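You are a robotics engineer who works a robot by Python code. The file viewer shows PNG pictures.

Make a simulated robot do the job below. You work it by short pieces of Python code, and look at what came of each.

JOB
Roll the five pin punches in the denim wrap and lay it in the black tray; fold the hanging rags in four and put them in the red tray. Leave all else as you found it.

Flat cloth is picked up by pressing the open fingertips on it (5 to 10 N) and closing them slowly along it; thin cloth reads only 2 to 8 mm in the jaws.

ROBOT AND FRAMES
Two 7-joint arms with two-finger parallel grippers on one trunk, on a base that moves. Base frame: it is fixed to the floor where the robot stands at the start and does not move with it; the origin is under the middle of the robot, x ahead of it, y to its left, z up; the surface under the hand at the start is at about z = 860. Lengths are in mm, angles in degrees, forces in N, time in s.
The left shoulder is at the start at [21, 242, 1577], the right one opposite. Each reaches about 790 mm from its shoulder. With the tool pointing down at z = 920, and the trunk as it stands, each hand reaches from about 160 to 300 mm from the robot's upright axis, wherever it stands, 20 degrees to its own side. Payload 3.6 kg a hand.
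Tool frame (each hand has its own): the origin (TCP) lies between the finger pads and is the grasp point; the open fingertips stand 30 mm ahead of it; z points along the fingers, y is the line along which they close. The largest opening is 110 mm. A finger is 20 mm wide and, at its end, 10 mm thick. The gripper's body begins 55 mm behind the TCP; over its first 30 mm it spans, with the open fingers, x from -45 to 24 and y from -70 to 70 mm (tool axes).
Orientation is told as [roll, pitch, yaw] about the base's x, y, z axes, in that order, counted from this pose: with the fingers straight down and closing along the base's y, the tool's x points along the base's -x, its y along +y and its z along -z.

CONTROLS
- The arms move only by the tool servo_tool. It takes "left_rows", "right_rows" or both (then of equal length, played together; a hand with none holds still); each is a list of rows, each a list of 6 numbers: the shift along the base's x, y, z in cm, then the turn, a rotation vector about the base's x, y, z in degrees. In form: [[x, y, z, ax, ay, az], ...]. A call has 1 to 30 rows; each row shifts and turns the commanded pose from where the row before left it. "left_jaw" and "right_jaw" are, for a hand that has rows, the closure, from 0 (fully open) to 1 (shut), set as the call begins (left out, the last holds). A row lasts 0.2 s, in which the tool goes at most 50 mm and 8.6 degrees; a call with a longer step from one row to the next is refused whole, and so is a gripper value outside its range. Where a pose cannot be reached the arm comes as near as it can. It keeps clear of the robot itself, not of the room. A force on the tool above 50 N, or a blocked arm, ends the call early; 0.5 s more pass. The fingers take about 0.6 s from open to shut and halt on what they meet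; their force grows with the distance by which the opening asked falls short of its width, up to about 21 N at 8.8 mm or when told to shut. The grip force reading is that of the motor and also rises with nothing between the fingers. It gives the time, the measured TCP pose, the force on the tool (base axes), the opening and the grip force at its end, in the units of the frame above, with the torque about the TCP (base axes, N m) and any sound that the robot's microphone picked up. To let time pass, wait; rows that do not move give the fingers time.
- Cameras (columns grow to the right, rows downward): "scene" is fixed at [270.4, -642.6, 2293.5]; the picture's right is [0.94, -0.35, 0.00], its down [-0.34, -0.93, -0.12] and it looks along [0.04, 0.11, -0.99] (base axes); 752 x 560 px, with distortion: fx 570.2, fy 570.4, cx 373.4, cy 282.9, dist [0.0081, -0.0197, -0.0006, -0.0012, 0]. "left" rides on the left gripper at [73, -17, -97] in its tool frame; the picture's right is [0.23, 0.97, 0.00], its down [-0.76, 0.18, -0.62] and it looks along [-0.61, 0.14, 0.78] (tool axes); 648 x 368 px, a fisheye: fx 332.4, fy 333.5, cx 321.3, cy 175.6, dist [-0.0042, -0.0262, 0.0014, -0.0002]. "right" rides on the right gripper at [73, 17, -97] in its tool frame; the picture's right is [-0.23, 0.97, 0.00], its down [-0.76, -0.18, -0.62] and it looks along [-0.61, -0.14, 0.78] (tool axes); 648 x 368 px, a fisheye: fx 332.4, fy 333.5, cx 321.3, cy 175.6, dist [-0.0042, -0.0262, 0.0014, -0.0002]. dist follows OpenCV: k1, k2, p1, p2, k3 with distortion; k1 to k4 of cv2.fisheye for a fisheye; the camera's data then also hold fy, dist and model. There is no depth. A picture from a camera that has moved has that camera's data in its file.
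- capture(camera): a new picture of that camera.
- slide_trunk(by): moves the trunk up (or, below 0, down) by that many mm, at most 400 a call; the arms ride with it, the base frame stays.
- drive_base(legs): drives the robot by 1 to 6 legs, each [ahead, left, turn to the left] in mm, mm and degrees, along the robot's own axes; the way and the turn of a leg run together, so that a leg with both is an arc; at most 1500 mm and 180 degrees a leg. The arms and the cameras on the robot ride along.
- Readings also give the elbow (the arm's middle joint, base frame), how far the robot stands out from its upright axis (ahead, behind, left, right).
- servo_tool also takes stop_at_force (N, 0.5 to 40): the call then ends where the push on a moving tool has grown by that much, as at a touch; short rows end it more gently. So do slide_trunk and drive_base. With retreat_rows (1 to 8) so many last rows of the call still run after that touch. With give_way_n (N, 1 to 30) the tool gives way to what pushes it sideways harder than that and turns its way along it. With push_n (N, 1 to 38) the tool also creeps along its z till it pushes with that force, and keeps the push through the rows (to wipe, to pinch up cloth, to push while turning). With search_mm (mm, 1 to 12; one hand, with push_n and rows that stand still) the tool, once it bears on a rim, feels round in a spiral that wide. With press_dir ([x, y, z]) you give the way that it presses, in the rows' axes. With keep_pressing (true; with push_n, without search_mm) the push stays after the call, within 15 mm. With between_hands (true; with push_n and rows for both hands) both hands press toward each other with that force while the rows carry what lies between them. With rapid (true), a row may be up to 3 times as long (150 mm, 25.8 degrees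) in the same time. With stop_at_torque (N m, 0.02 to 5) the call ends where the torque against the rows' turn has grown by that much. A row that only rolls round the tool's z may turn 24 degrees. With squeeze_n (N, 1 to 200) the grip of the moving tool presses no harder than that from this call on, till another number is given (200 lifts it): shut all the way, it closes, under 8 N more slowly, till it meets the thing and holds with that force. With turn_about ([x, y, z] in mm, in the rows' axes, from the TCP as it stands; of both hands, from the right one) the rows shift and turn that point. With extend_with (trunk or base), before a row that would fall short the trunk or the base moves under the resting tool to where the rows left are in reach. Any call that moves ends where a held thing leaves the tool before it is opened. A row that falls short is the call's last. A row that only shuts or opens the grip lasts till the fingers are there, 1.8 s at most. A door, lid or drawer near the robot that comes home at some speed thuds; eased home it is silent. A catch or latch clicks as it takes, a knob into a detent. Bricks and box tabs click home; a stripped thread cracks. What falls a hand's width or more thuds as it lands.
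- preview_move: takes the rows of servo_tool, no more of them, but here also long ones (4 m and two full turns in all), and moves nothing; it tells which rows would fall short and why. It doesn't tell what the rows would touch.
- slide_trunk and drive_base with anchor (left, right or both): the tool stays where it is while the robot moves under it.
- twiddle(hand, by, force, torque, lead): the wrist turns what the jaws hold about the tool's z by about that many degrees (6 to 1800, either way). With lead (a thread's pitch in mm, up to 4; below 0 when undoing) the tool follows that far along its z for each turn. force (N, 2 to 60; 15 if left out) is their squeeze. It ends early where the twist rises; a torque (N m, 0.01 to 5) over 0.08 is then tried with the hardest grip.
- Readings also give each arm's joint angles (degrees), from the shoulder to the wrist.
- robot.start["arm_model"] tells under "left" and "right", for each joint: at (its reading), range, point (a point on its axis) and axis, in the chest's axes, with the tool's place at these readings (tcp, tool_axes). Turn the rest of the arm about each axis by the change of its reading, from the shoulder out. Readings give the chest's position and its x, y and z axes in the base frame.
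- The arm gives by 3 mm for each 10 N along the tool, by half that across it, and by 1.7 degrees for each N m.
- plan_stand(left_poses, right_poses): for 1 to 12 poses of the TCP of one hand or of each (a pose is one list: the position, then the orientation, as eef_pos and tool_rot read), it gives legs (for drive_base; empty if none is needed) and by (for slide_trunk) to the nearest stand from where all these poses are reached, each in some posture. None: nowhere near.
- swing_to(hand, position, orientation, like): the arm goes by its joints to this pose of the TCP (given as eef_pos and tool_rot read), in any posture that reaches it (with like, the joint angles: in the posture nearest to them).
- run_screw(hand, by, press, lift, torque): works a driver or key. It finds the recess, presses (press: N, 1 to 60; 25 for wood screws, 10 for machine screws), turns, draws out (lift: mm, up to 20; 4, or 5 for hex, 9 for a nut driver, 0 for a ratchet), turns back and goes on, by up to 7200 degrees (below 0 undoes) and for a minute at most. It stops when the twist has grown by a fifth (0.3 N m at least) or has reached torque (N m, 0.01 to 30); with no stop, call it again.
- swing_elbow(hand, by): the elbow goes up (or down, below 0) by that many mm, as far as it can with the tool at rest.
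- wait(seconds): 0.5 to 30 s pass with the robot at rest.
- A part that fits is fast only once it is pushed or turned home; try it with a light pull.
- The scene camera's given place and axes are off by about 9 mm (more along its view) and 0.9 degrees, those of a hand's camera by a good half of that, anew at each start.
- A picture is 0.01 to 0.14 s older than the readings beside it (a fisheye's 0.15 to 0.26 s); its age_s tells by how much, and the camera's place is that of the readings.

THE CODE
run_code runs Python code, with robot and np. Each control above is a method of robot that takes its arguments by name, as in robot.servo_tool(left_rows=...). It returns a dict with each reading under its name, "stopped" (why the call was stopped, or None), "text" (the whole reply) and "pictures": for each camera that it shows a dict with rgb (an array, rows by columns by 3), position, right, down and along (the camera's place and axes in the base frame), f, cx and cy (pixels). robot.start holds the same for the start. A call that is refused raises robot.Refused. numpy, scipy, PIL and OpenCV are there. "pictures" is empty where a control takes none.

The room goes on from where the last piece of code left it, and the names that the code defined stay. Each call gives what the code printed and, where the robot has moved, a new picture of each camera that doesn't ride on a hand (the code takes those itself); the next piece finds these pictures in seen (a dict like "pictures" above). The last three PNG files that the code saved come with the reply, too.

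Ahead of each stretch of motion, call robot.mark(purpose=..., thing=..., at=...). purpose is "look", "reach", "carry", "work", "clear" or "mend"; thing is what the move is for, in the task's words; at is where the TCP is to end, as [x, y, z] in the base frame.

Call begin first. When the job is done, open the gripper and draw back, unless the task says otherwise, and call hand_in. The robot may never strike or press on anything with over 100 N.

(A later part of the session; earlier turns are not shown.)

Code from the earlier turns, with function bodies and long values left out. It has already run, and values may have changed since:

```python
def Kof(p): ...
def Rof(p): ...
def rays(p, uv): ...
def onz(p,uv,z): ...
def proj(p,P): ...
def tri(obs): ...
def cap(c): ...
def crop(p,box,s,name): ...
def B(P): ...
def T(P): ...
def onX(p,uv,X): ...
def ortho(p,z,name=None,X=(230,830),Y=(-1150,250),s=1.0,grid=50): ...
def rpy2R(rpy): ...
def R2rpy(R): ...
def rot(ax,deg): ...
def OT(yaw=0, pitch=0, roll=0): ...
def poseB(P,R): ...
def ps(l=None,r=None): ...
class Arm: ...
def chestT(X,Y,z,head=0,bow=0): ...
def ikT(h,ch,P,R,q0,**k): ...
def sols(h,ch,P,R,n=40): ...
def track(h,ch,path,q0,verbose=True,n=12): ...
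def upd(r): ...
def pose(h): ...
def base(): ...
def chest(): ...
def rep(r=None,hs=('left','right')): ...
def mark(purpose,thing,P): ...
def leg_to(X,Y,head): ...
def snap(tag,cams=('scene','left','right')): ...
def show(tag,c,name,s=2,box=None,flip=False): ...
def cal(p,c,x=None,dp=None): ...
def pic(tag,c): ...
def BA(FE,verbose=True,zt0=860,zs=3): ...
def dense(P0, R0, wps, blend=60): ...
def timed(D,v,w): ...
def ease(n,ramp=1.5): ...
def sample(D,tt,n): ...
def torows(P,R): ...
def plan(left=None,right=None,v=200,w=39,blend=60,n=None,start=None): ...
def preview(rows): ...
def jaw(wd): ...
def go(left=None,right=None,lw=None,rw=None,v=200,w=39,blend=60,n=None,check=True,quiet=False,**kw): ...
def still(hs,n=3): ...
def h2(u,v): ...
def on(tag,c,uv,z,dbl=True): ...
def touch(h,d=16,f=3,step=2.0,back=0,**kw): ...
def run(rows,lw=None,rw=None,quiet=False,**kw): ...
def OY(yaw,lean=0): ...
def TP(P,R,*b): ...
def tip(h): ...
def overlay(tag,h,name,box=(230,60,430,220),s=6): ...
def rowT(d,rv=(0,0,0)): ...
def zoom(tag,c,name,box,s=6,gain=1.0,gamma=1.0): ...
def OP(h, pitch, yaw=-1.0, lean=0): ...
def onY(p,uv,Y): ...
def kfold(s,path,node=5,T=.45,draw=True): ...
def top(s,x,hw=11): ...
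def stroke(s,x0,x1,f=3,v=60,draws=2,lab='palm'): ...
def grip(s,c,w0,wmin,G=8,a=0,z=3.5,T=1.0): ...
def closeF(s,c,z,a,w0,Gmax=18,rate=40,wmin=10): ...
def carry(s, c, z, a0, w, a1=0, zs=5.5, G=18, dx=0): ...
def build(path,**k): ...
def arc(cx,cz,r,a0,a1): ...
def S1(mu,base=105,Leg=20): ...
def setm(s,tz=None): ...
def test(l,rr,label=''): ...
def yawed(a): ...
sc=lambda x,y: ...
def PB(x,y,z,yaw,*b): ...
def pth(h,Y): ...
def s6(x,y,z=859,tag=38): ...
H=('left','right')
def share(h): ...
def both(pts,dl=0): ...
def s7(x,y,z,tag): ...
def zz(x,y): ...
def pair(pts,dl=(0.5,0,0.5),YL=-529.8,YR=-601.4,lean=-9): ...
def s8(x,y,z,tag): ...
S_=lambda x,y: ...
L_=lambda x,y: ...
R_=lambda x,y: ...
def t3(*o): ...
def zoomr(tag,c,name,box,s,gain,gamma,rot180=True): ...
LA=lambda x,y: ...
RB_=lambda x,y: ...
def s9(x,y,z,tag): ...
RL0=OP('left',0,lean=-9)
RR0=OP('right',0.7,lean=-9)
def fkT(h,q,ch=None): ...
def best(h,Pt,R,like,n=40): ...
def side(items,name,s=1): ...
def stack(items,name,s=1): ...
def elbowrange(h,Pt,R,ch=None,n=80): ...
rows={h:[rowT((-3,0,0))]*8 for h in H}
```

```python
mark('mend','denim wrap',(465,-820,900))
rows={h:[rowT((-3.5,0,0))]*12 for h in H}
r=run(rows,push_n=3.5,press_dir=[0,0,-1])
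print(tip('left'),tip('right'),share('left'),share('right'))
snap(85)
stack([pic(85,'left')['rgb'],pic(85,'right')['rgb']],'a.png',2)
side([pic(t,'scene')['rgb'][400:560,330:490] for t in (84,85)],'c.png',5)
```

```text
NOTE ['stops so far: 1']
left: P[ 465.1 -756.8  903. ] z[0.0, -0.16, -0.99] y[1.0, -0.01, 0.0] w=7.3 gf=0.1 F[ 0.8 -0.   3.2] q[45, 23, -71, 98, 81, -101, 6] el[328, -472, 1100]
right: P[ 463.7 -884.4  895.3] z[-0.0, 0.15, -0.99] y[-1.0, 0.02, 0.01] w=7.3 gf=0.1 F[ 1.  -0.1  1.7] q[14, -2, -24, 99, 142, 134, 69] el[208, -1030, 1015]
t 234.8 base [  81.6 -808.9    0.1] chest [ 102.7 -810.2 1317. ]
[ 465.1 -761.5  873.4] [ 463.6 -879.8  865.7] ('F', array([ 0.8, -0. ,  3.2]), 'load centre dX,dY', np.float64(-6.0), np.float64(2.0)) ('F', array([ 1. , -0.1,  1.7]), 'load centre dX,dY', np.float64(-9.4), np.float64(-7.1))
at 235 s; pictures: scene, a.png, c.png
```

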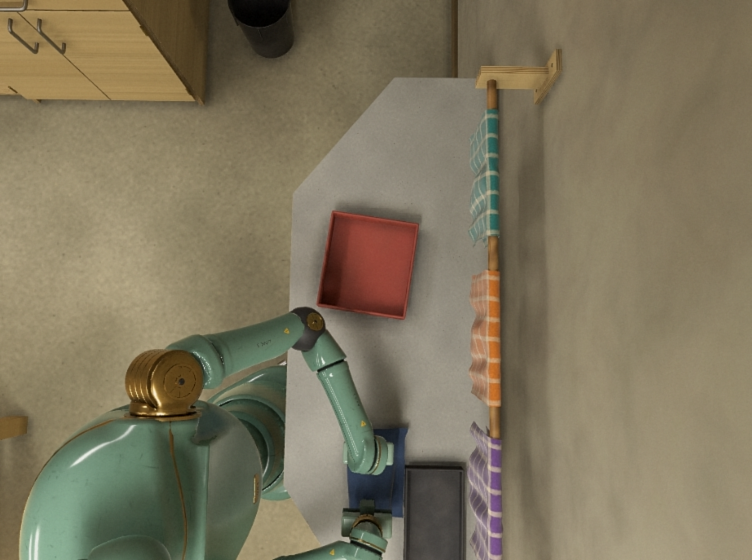

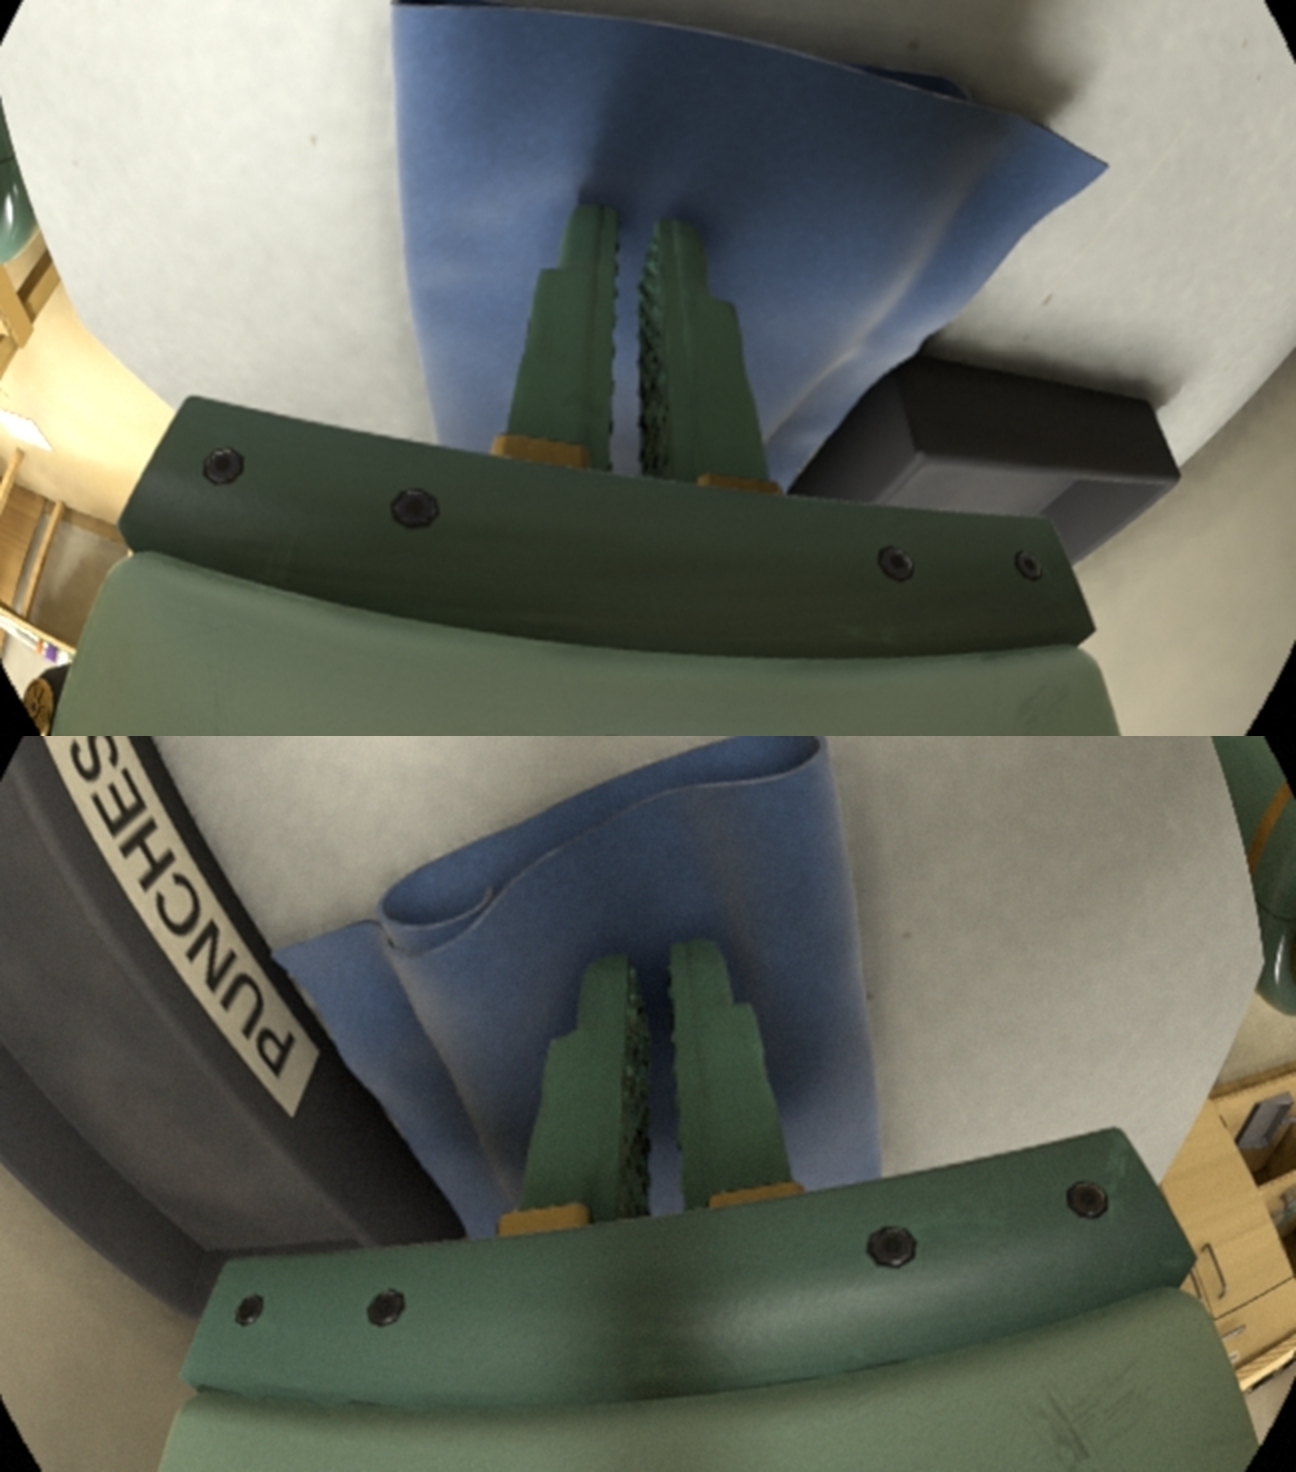

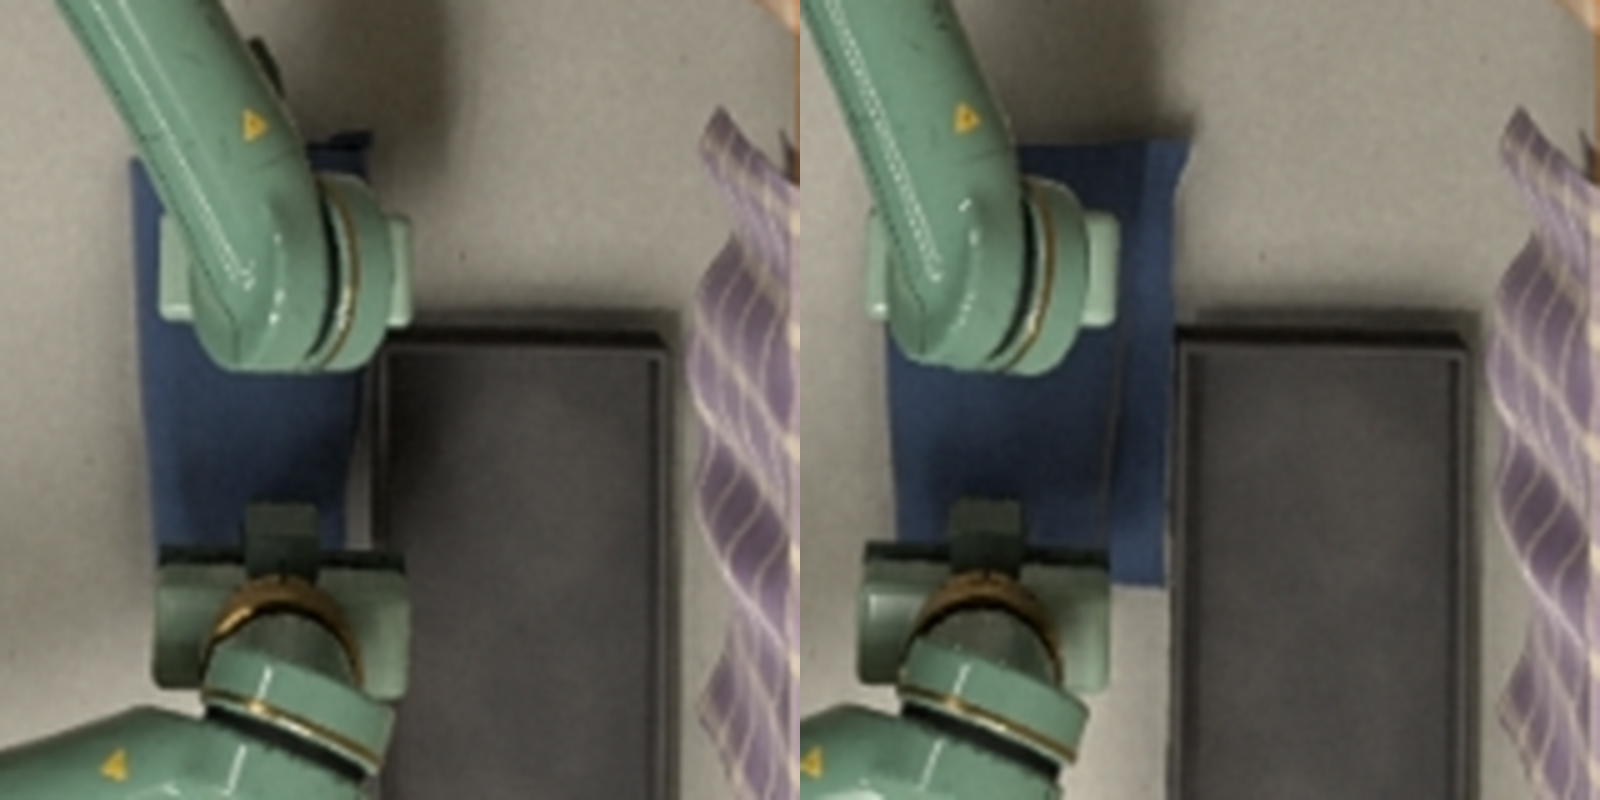

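```python
zoom(85,'right','a.png',(110,0,450,200),4,1.5,0.8)
zoom(85,'left','b.png',(330,0,580,200),5,1.8,0.8)
print('R',on(85,'right',[(272,217),(380,185),(385,170),(490,155),(822,10),(400,218)],866))
print('R',on(85,'right',[(272,217),(380,185),(385,170),(490,155),(822,10),(400,218)],876))
print('L',on(85,'left',[(1108,165),(968,98),(935,76),(860,68),(393,3),(960,190),(860,345)],868))
```

```text
R [[ 543.5 -918.1  866. ]
 [ 514.4 -916.2  866. ]
 [ 511.7 -919.1  866. ]
 [ 489.5 -915.1  866. ]
 [ 422.2 -928.9  866. ]
 [ 514.1 -907.1  866. ]]
R [[ 535.2 -922.8  876. ]
 [ 508.7 -921.   876. ]
 [ 506.2 -923.7  876. ]
 [ 485.9 -920.   876. ]
 [ 424.5 -932.6  876. ]
 [ 508.4 -912.7  876. ]]
L [[ 575.2 -712.1  868. ]
 [ 528.7 -711.   868. ]
 [ 519.  -709.   868. ]
 [ 502.8 -712.8  868. ]
 [ 408.9 -717.9  868. ]
 [ 538.4 -733.4  868. ]
 [ 536.6 -788.8  868. ]]
at 235 s; pictures: a.png, b.png
```

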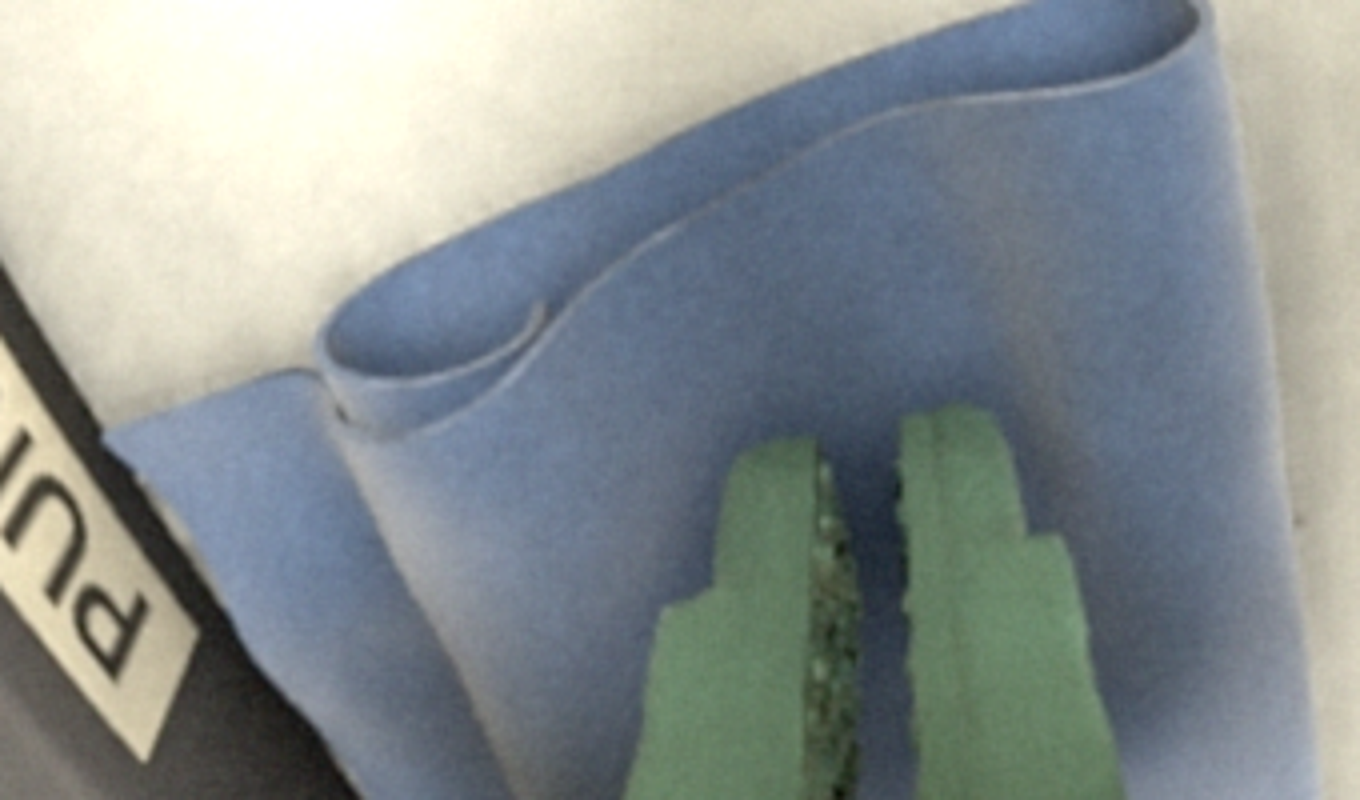

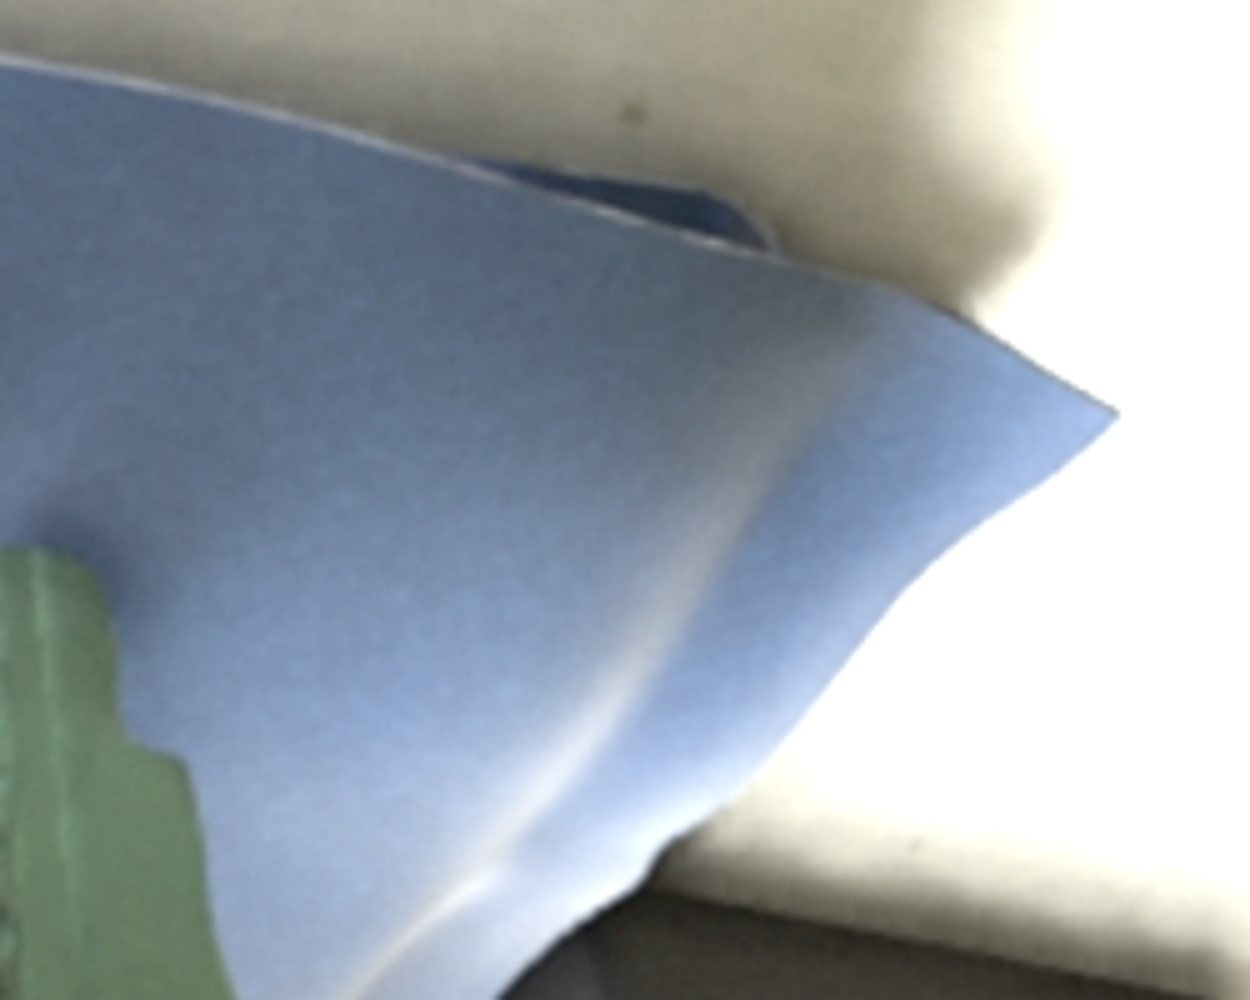

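```python
mark('mend','denim wrap',(430,-820,898))
rows={h:[rowT((-3.5,0,0))]*10 for h in H}
r=run(rows,push_n=3.0,press_dir=[0,0,-1])
print(tip('left'),tip('right'),share('left'),share('right'))
snap(86)
stack([pic(86,'left')['rgb'],pic(86,'right')['rgb']],'a.png',2)
side([pic(t,'scene')['rgb'][400:560,320:480] for t in (85,86)],'c.png',5)
```

```text
NOTE ['stops so far: 1']
left: P[ 428.7 -756.4  903.3] z[0.0, -0.15, -0.99] y[1.0, -0.02, 0.0] w=7.6 gf=0.6 F[0.2 0.5 2.3] q[43, 25, -73, 105, 80, -103, 12] el[316, -460, 1095]
right: P[ 427.3 -883.9  894.1] z[-0.0, 0.15, -0.99] y[-1.0, 0.02, 0.01] w=7.3 gf=0.1 F[1.6 0.4 2.1] q[8, 0, -26, 106, 139, 136, 69] el[177, -1036, 1008]
t 237.4 base [  81.6 -808.9    0.1] chest [ 102.5 -810.1 1316.9]
[ 428.8 -761.   873.7] [ 427.2 -879.2  864.5] ('F', array([0.2, 0.5, 2.3]), 'load centre dX,dY', np.float64(12.9), np.float64(-19.2)) ('F', array([1.6, 0.4, 2.1]), 'load centre dX,dY', np.float64(-19.2), np.float64(-3.9))
at 237 s; pictures: scene, a.png, c.png
```

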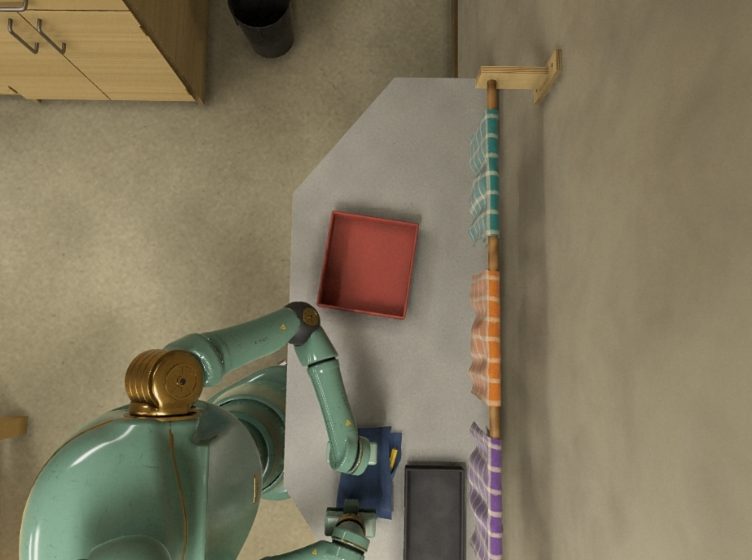

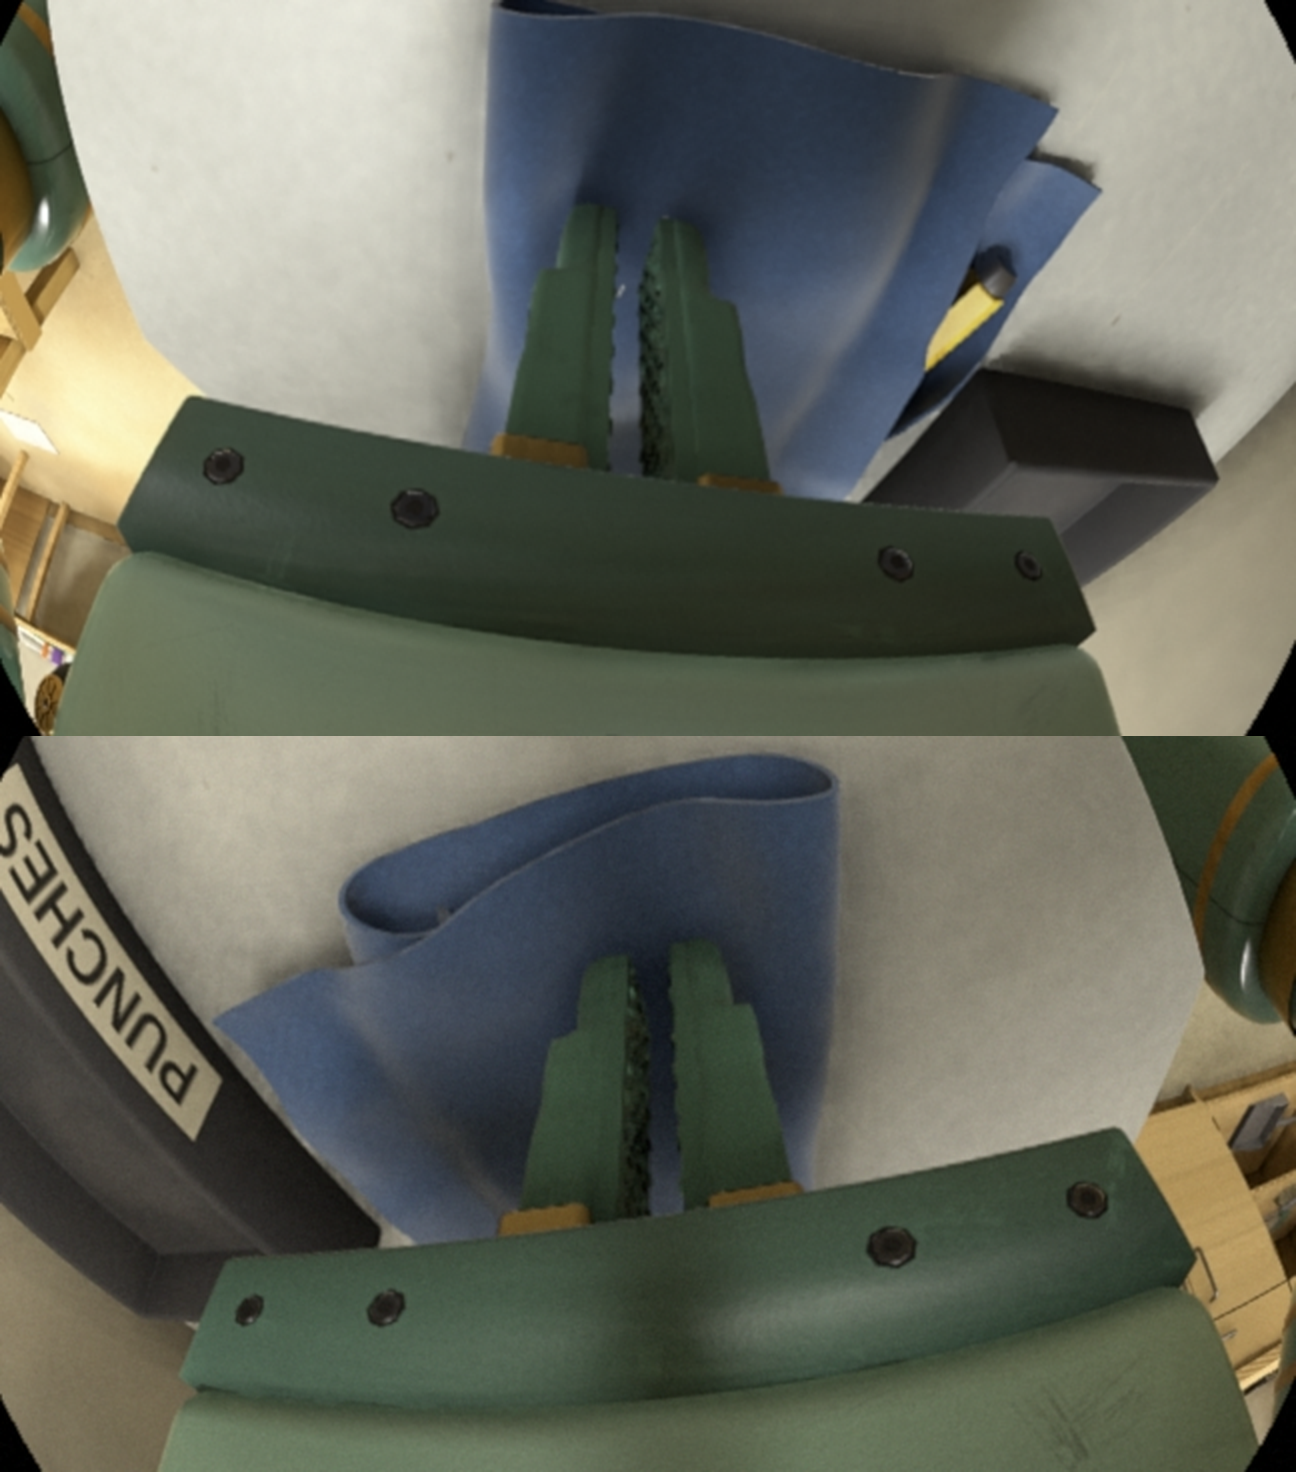

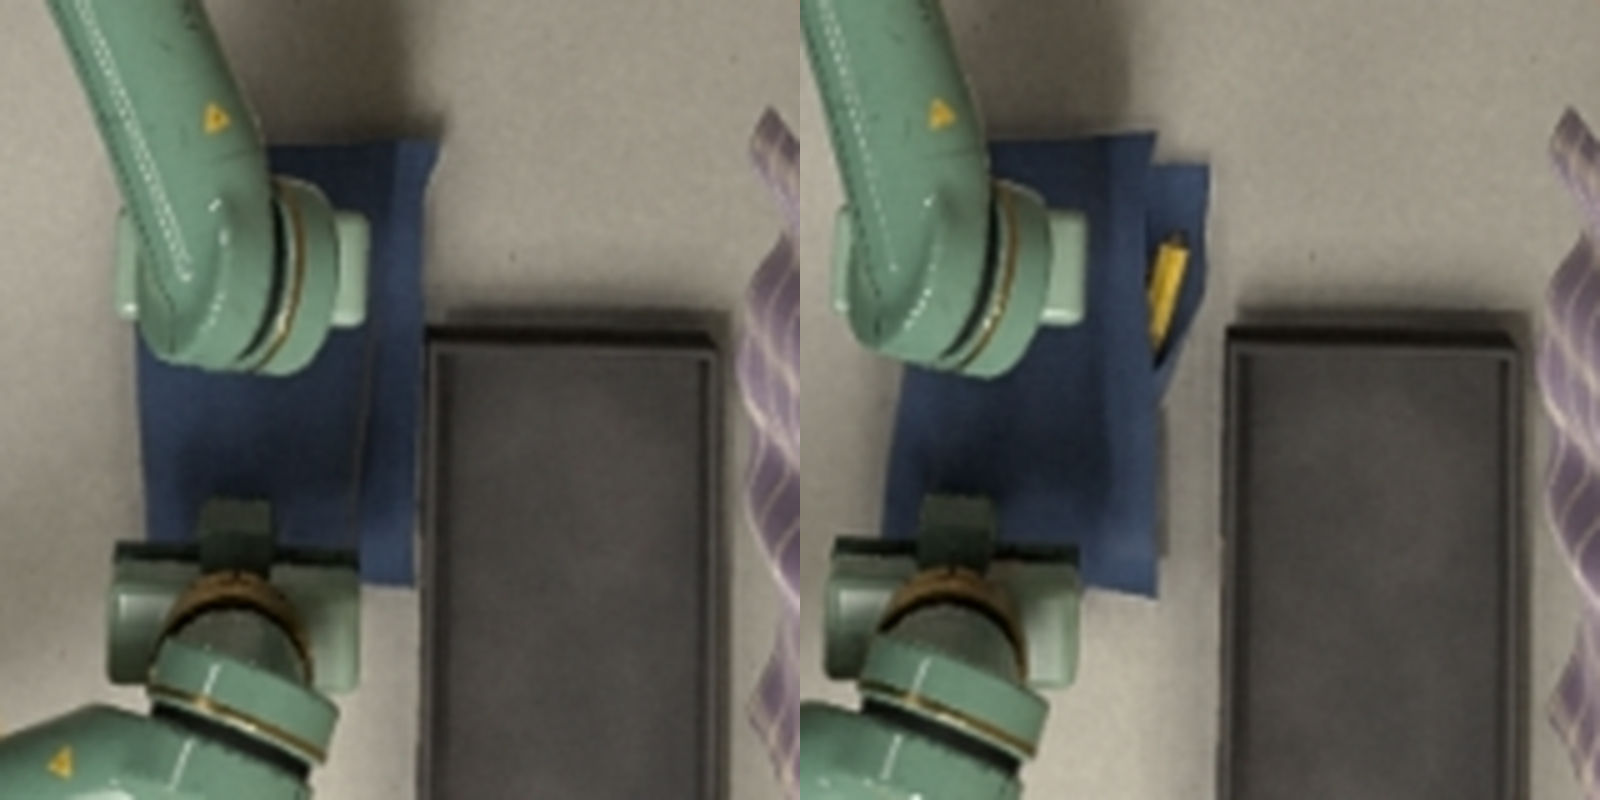

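```python
print('L top end',on(86,'left',[(1057,110),(980,235),(925,370),(860,480)],878))
print('L bottom end',on(86,'left',[(1101,190),(1020,290),(985,355),(940,410),(1028,160)],861))
print('L yellow',on(86,'left',[(995,272),(935,355)],867))
print('L rear',on(86,'left',[(493,8),(485,200),(490,340),(465,440)],868))
print('R top end',on(86,'right',[(215,287),(300,400),(410,503)],876))
print('R front bend',on(86,'right',[(340,165),(445,175)],868))
print('R rear',on(86,'right',[(838,50),(830,300),(810,440)],868))
def sc5(x,y,z,tag,x0=320,y0=400,s=5): return on(tag,'scene',[((x/s+x0)*2,(y/s+y0)*2)],z)[0]
for p,z in [((358,132),878),((358,597),876),((410,165),861),((400,290),861),((362,400),866),((378,240),867),((355,345),867),((85,535),868),((100,370),868),((428,345),892),((422,780),892)]:
    print(p,sc5(*p,z,86))
zoom(86,'left','a.png',(400,20,600,260),4,1.5,0.8)
zoom(86,'right','b.png',(80,0,450,260),4,1.5,0.8)
```

```text
L top end [[ 507.6 -702.2  878. ]
 [ 506.6 -737.8  878. ]
 [ 516.8 -784.   878. ]
 [ 524.5 -840.9  878. ]]
L bottom end [[ 548.8 -721.9  861. ]
 [ 544.3 -761.5  861. ]
 [ 549.1 -789.3  861. ]
 [ 548.8 -818.5  861. ]
 [ 520.9 -722.4  861. ]]
L yellow [[ 526.6 -753.9  867. ]
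 [ 526.1 -787.9  867. ]]
L rear [[ 393.3 -716.7  868. ]
 [ 395.3 -763.5  868. ]
 [ 398.8 -811.   868. ]
 [ 391.5 -863.7  868. ]]
R top end [[ 525.5 -911.9  876. ]
 [ 528.2 -870.5  876. ]
 [ 524.3 -815.8  876. ]]
R front bend [[ 482.8 -924.6  868. ]
 [ 462.9 -914.8  868. ]]
R rear [[ 385.1 -921.3  868. ]
 [ 391.2 -859.4  868. ]
 [ 399.2 -803.   868. ]]
(358, 132) [ 517.7 -697.5  878. ]
(358, 597) [ 519.9 -915.1  876. ]
(410, 165) [ 543.8 -715.3  861. ]
(400, 290) [ 539.3 -775.   861. ]
(362, 400) [ 521.2 -826.2  866. ]
(378, 240) [ 528.2 -750.3  867. ]
(355, 345) [ 517.5 -800.1  867. ]
(85, 535) [ 388.4 -890.5  868. ]
(100, 370) [ 394.  -813.3  868. ]
(428, 345) [ 551.6 -794.5  892. ]
(422, 780) [ 550.3 -992.7  892. ]
at 237 s; pictures: a.png, b.png
```

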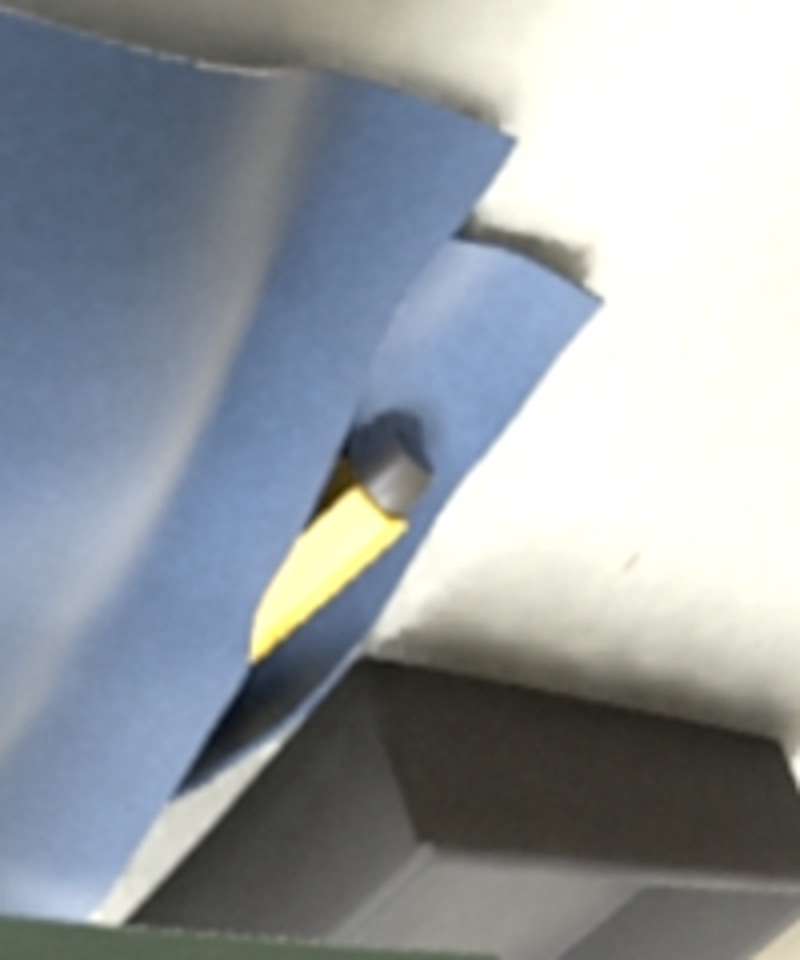

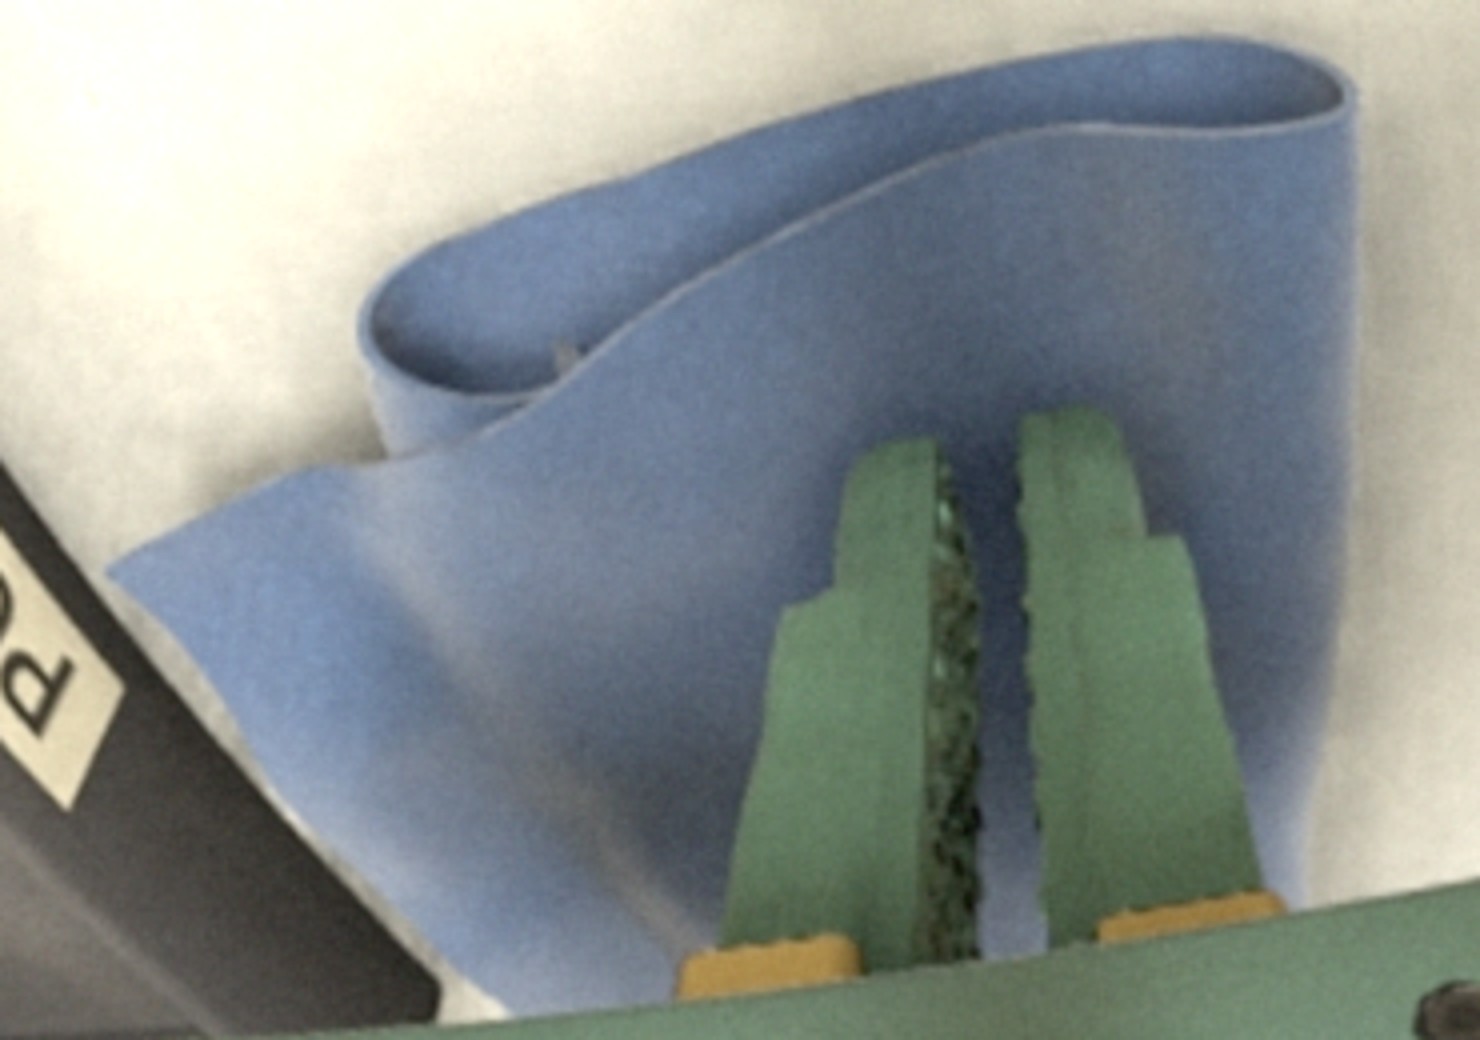

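```python
mark('mend','denim wrap',(480,-811,905))
r=go(left=[TP((432,-762,892),RL0),TP((492,-774,892),RL0),TP((494,-774,877),RL0)],right=[TP((430,-878,892),RR0),TP((464,-848,892),RR0),TP((466,-848,877),RR0)],v=110,blend=14)
rows={h:[rowT((0,0,-1.0))]+[rowT((0,0,0))]*5 for h in H}
r=run(rows,push_n=3.0,press_dir=[0,0,-1])
print(tip('left'),tip('right'),share('left'),share('right'))
snap(87)
stack([pic(87,'left')['rgb'],pic(87,'right')['rgb']],'a.png',2)
```

```text
NOTE ['stops so far: 1']
left: P[ 494.2 -770.1  906.1] z[-0.01, -0.15, -0.99] y[1.0, -0.02, -0.0] w=7.6 gf=0.0 F[-0.2  0.5  0. ] q[48, 19, -70, 90, 83, -101, 2] el[343, -495, 1107]
right: P[ 466.4 -852.9  906.5] z[-0.02, 0.16, -0.99] y[-1.0, 0.01, 0.02] w=7.6 gf=0.1 F[0. 0. 0.] q[16, -5, -26, 96, 139, 136, 70] el[220, -1010, 1020]
t 239.1 base [  81.6 -808.9    0.1] chest [ 102.6 -810.1 1316.5]
NOTE ['stops so far: 1']
left: P[ 493.7 -770.   903.5] z[-0.0, -0.15, -0.99] y[1.0, -0.02, -0.0] w=7.6 gf=0.1 F[-0.4  0.7  3.2] q[48, 18, -70, 89, 83, -100, 2] el[343, -494, 1106]
right: P[ 466.9 -852.7  903.1] z[-0.01, 0.16, -0.99] y[-1.0, 0.01, 0.01] w=7.6 gf=0.0 F[-0.4 -0.3  3.3] q[16, -6, -26, 96, 139, 135, 70] el[218, -1008, 1020]
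t 240.4 base [  81.6 -808.9    0.1] chest [ 102.2 -810.1 1316.5]
[ 493.6 -774.6  873.9] [ 466.5 -847.9  873.5] ('F', array([-0.4,  0.7,  3.2]), 'load centre dX,dY', np.float64(11.1), np.float64(-12.5)) ('F', array([-0.4, -0.3,  3.3]), 'load centre dX,dY', np.float64(16.0), np.float64(-7.6))
at 240 s; pictures: scene, a.png
```

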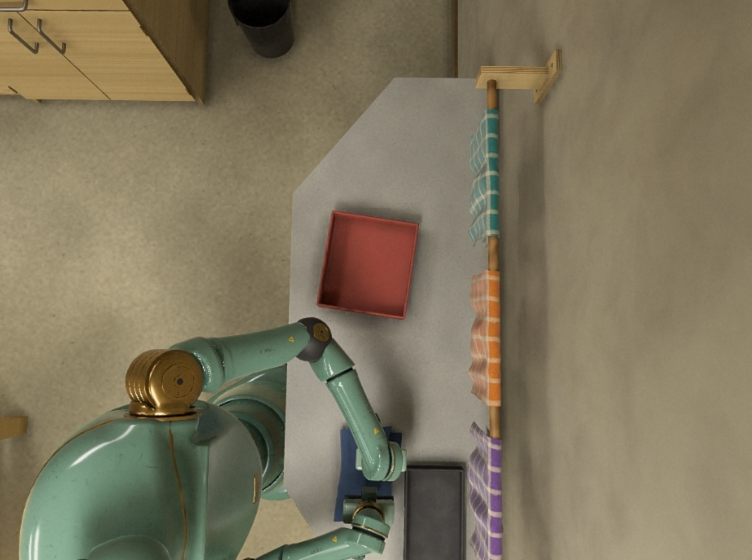

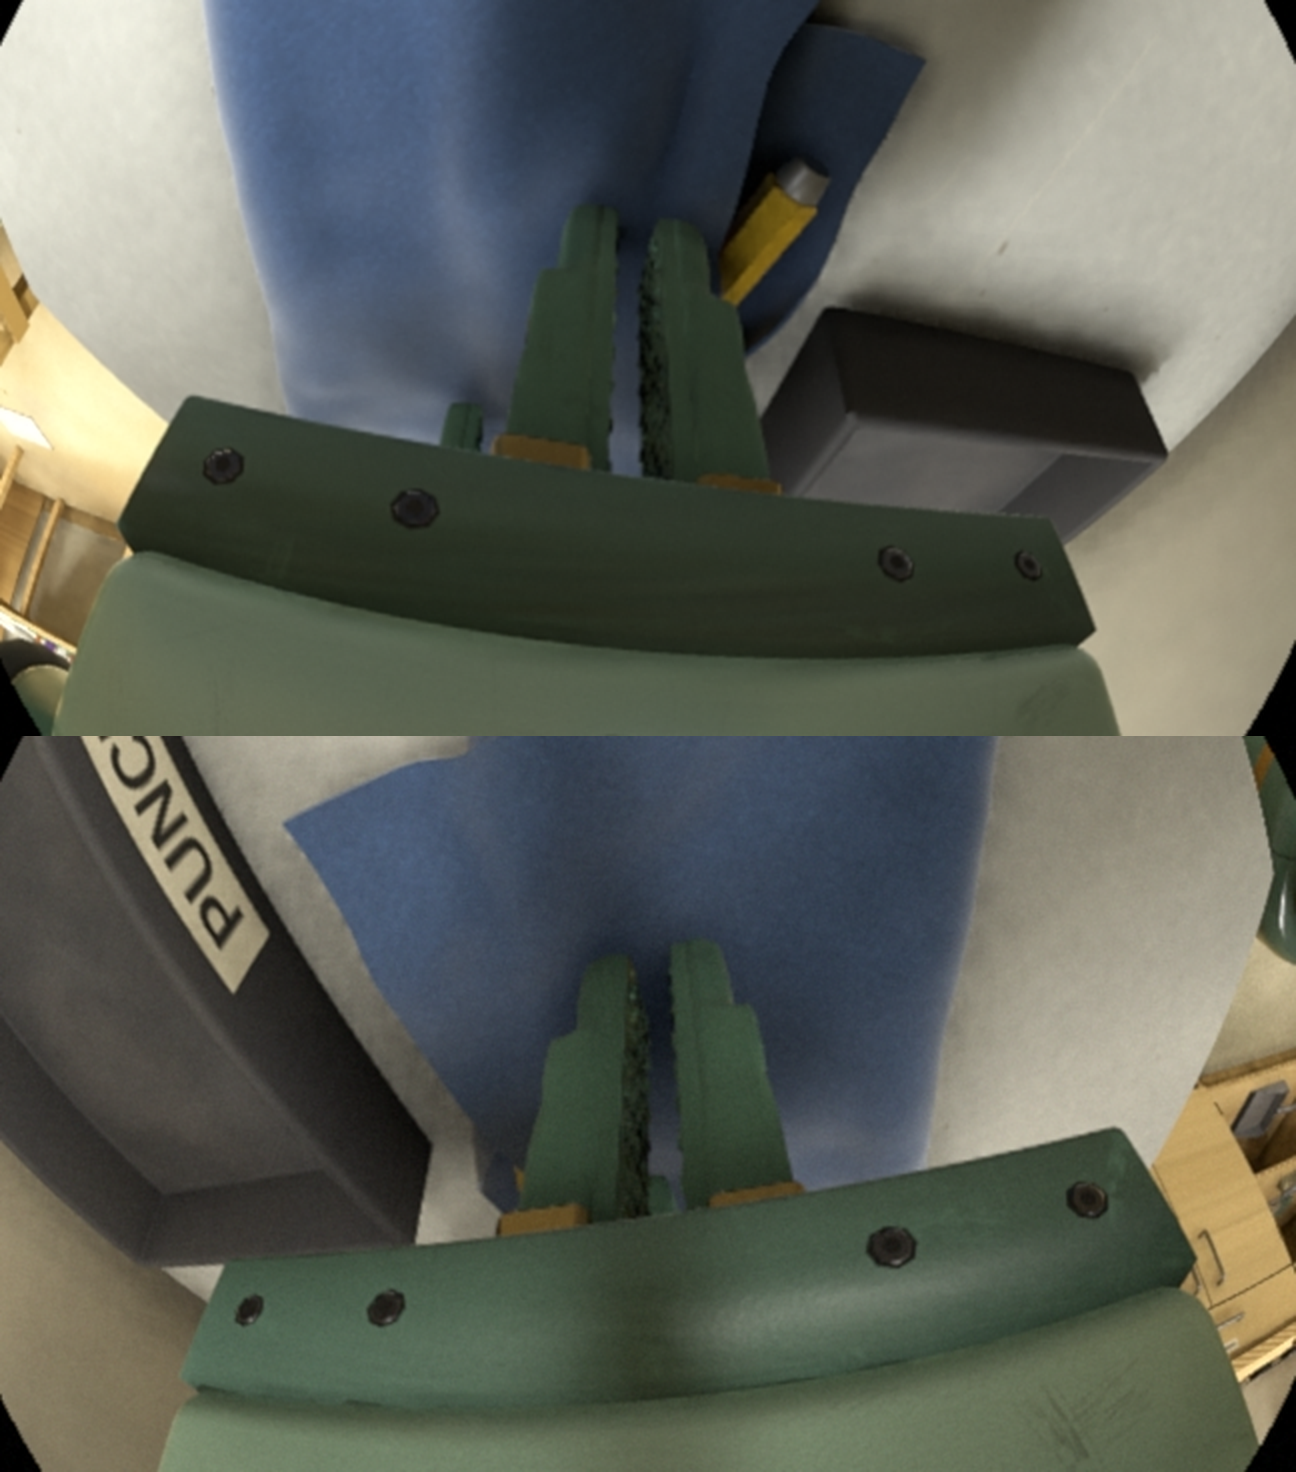

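```python
mark('mend','denim wrap',(444,-811,903))
rows={h:[rowT((-4,0,0))]*9 for h in H}
r=run(rows,push_n=3.0,press_dir=[0,0,-1])
print(tip('left'),tip('right'),share('left'),share('right'))
snap(88)
stack([pic(88,'left')['rgb'],pic(88,'right')['rgb']],'a.png',2)
side([pic(t,'scene')['rgb'][400:560,320:480] for t in (87,88)],'c.png',5)
```

```text
NOTE ['stops so far: 1']
left: P[ 458.2 -769.5  896.4] z[-0.0, -0.15, -0.99] y[1.0, -0.02, -0.0] w=7.3 gf=0.1 F[0.5 0.3 0.5] q[45, 21, -72, 97, 80, -100, 7] el[328, -481, 1096]
right: P[ 431.4 -852.6  897.2] z[-0.01, 0.16, -0.99] y[-1.0, 0.01, 0.02] w=7.6 gf=0.0 F[0.9 0.1 1.9] q[10, -5, -27, 102, 137, 136, 70] el[185, -1013, 1011]
t 242.7 base [  81.6 -808.9    0.1] chest [ 102.7 -810.1 1316.5]
[ 458.1 -774.1  866.8] [ 431.  -847.8  867.6] ('F', array([0.5, 0.3, 0.5]), 'load centre dX,dY', np.float64(-32.4), np.float64(-121.3)) ('F', array([0.9, 0.1, 1.9]), 'load centre dX,dY', np.float64(-20.6), np.float64(-3.9))
at 243 s; pictures: scene, a.png, c.png
```

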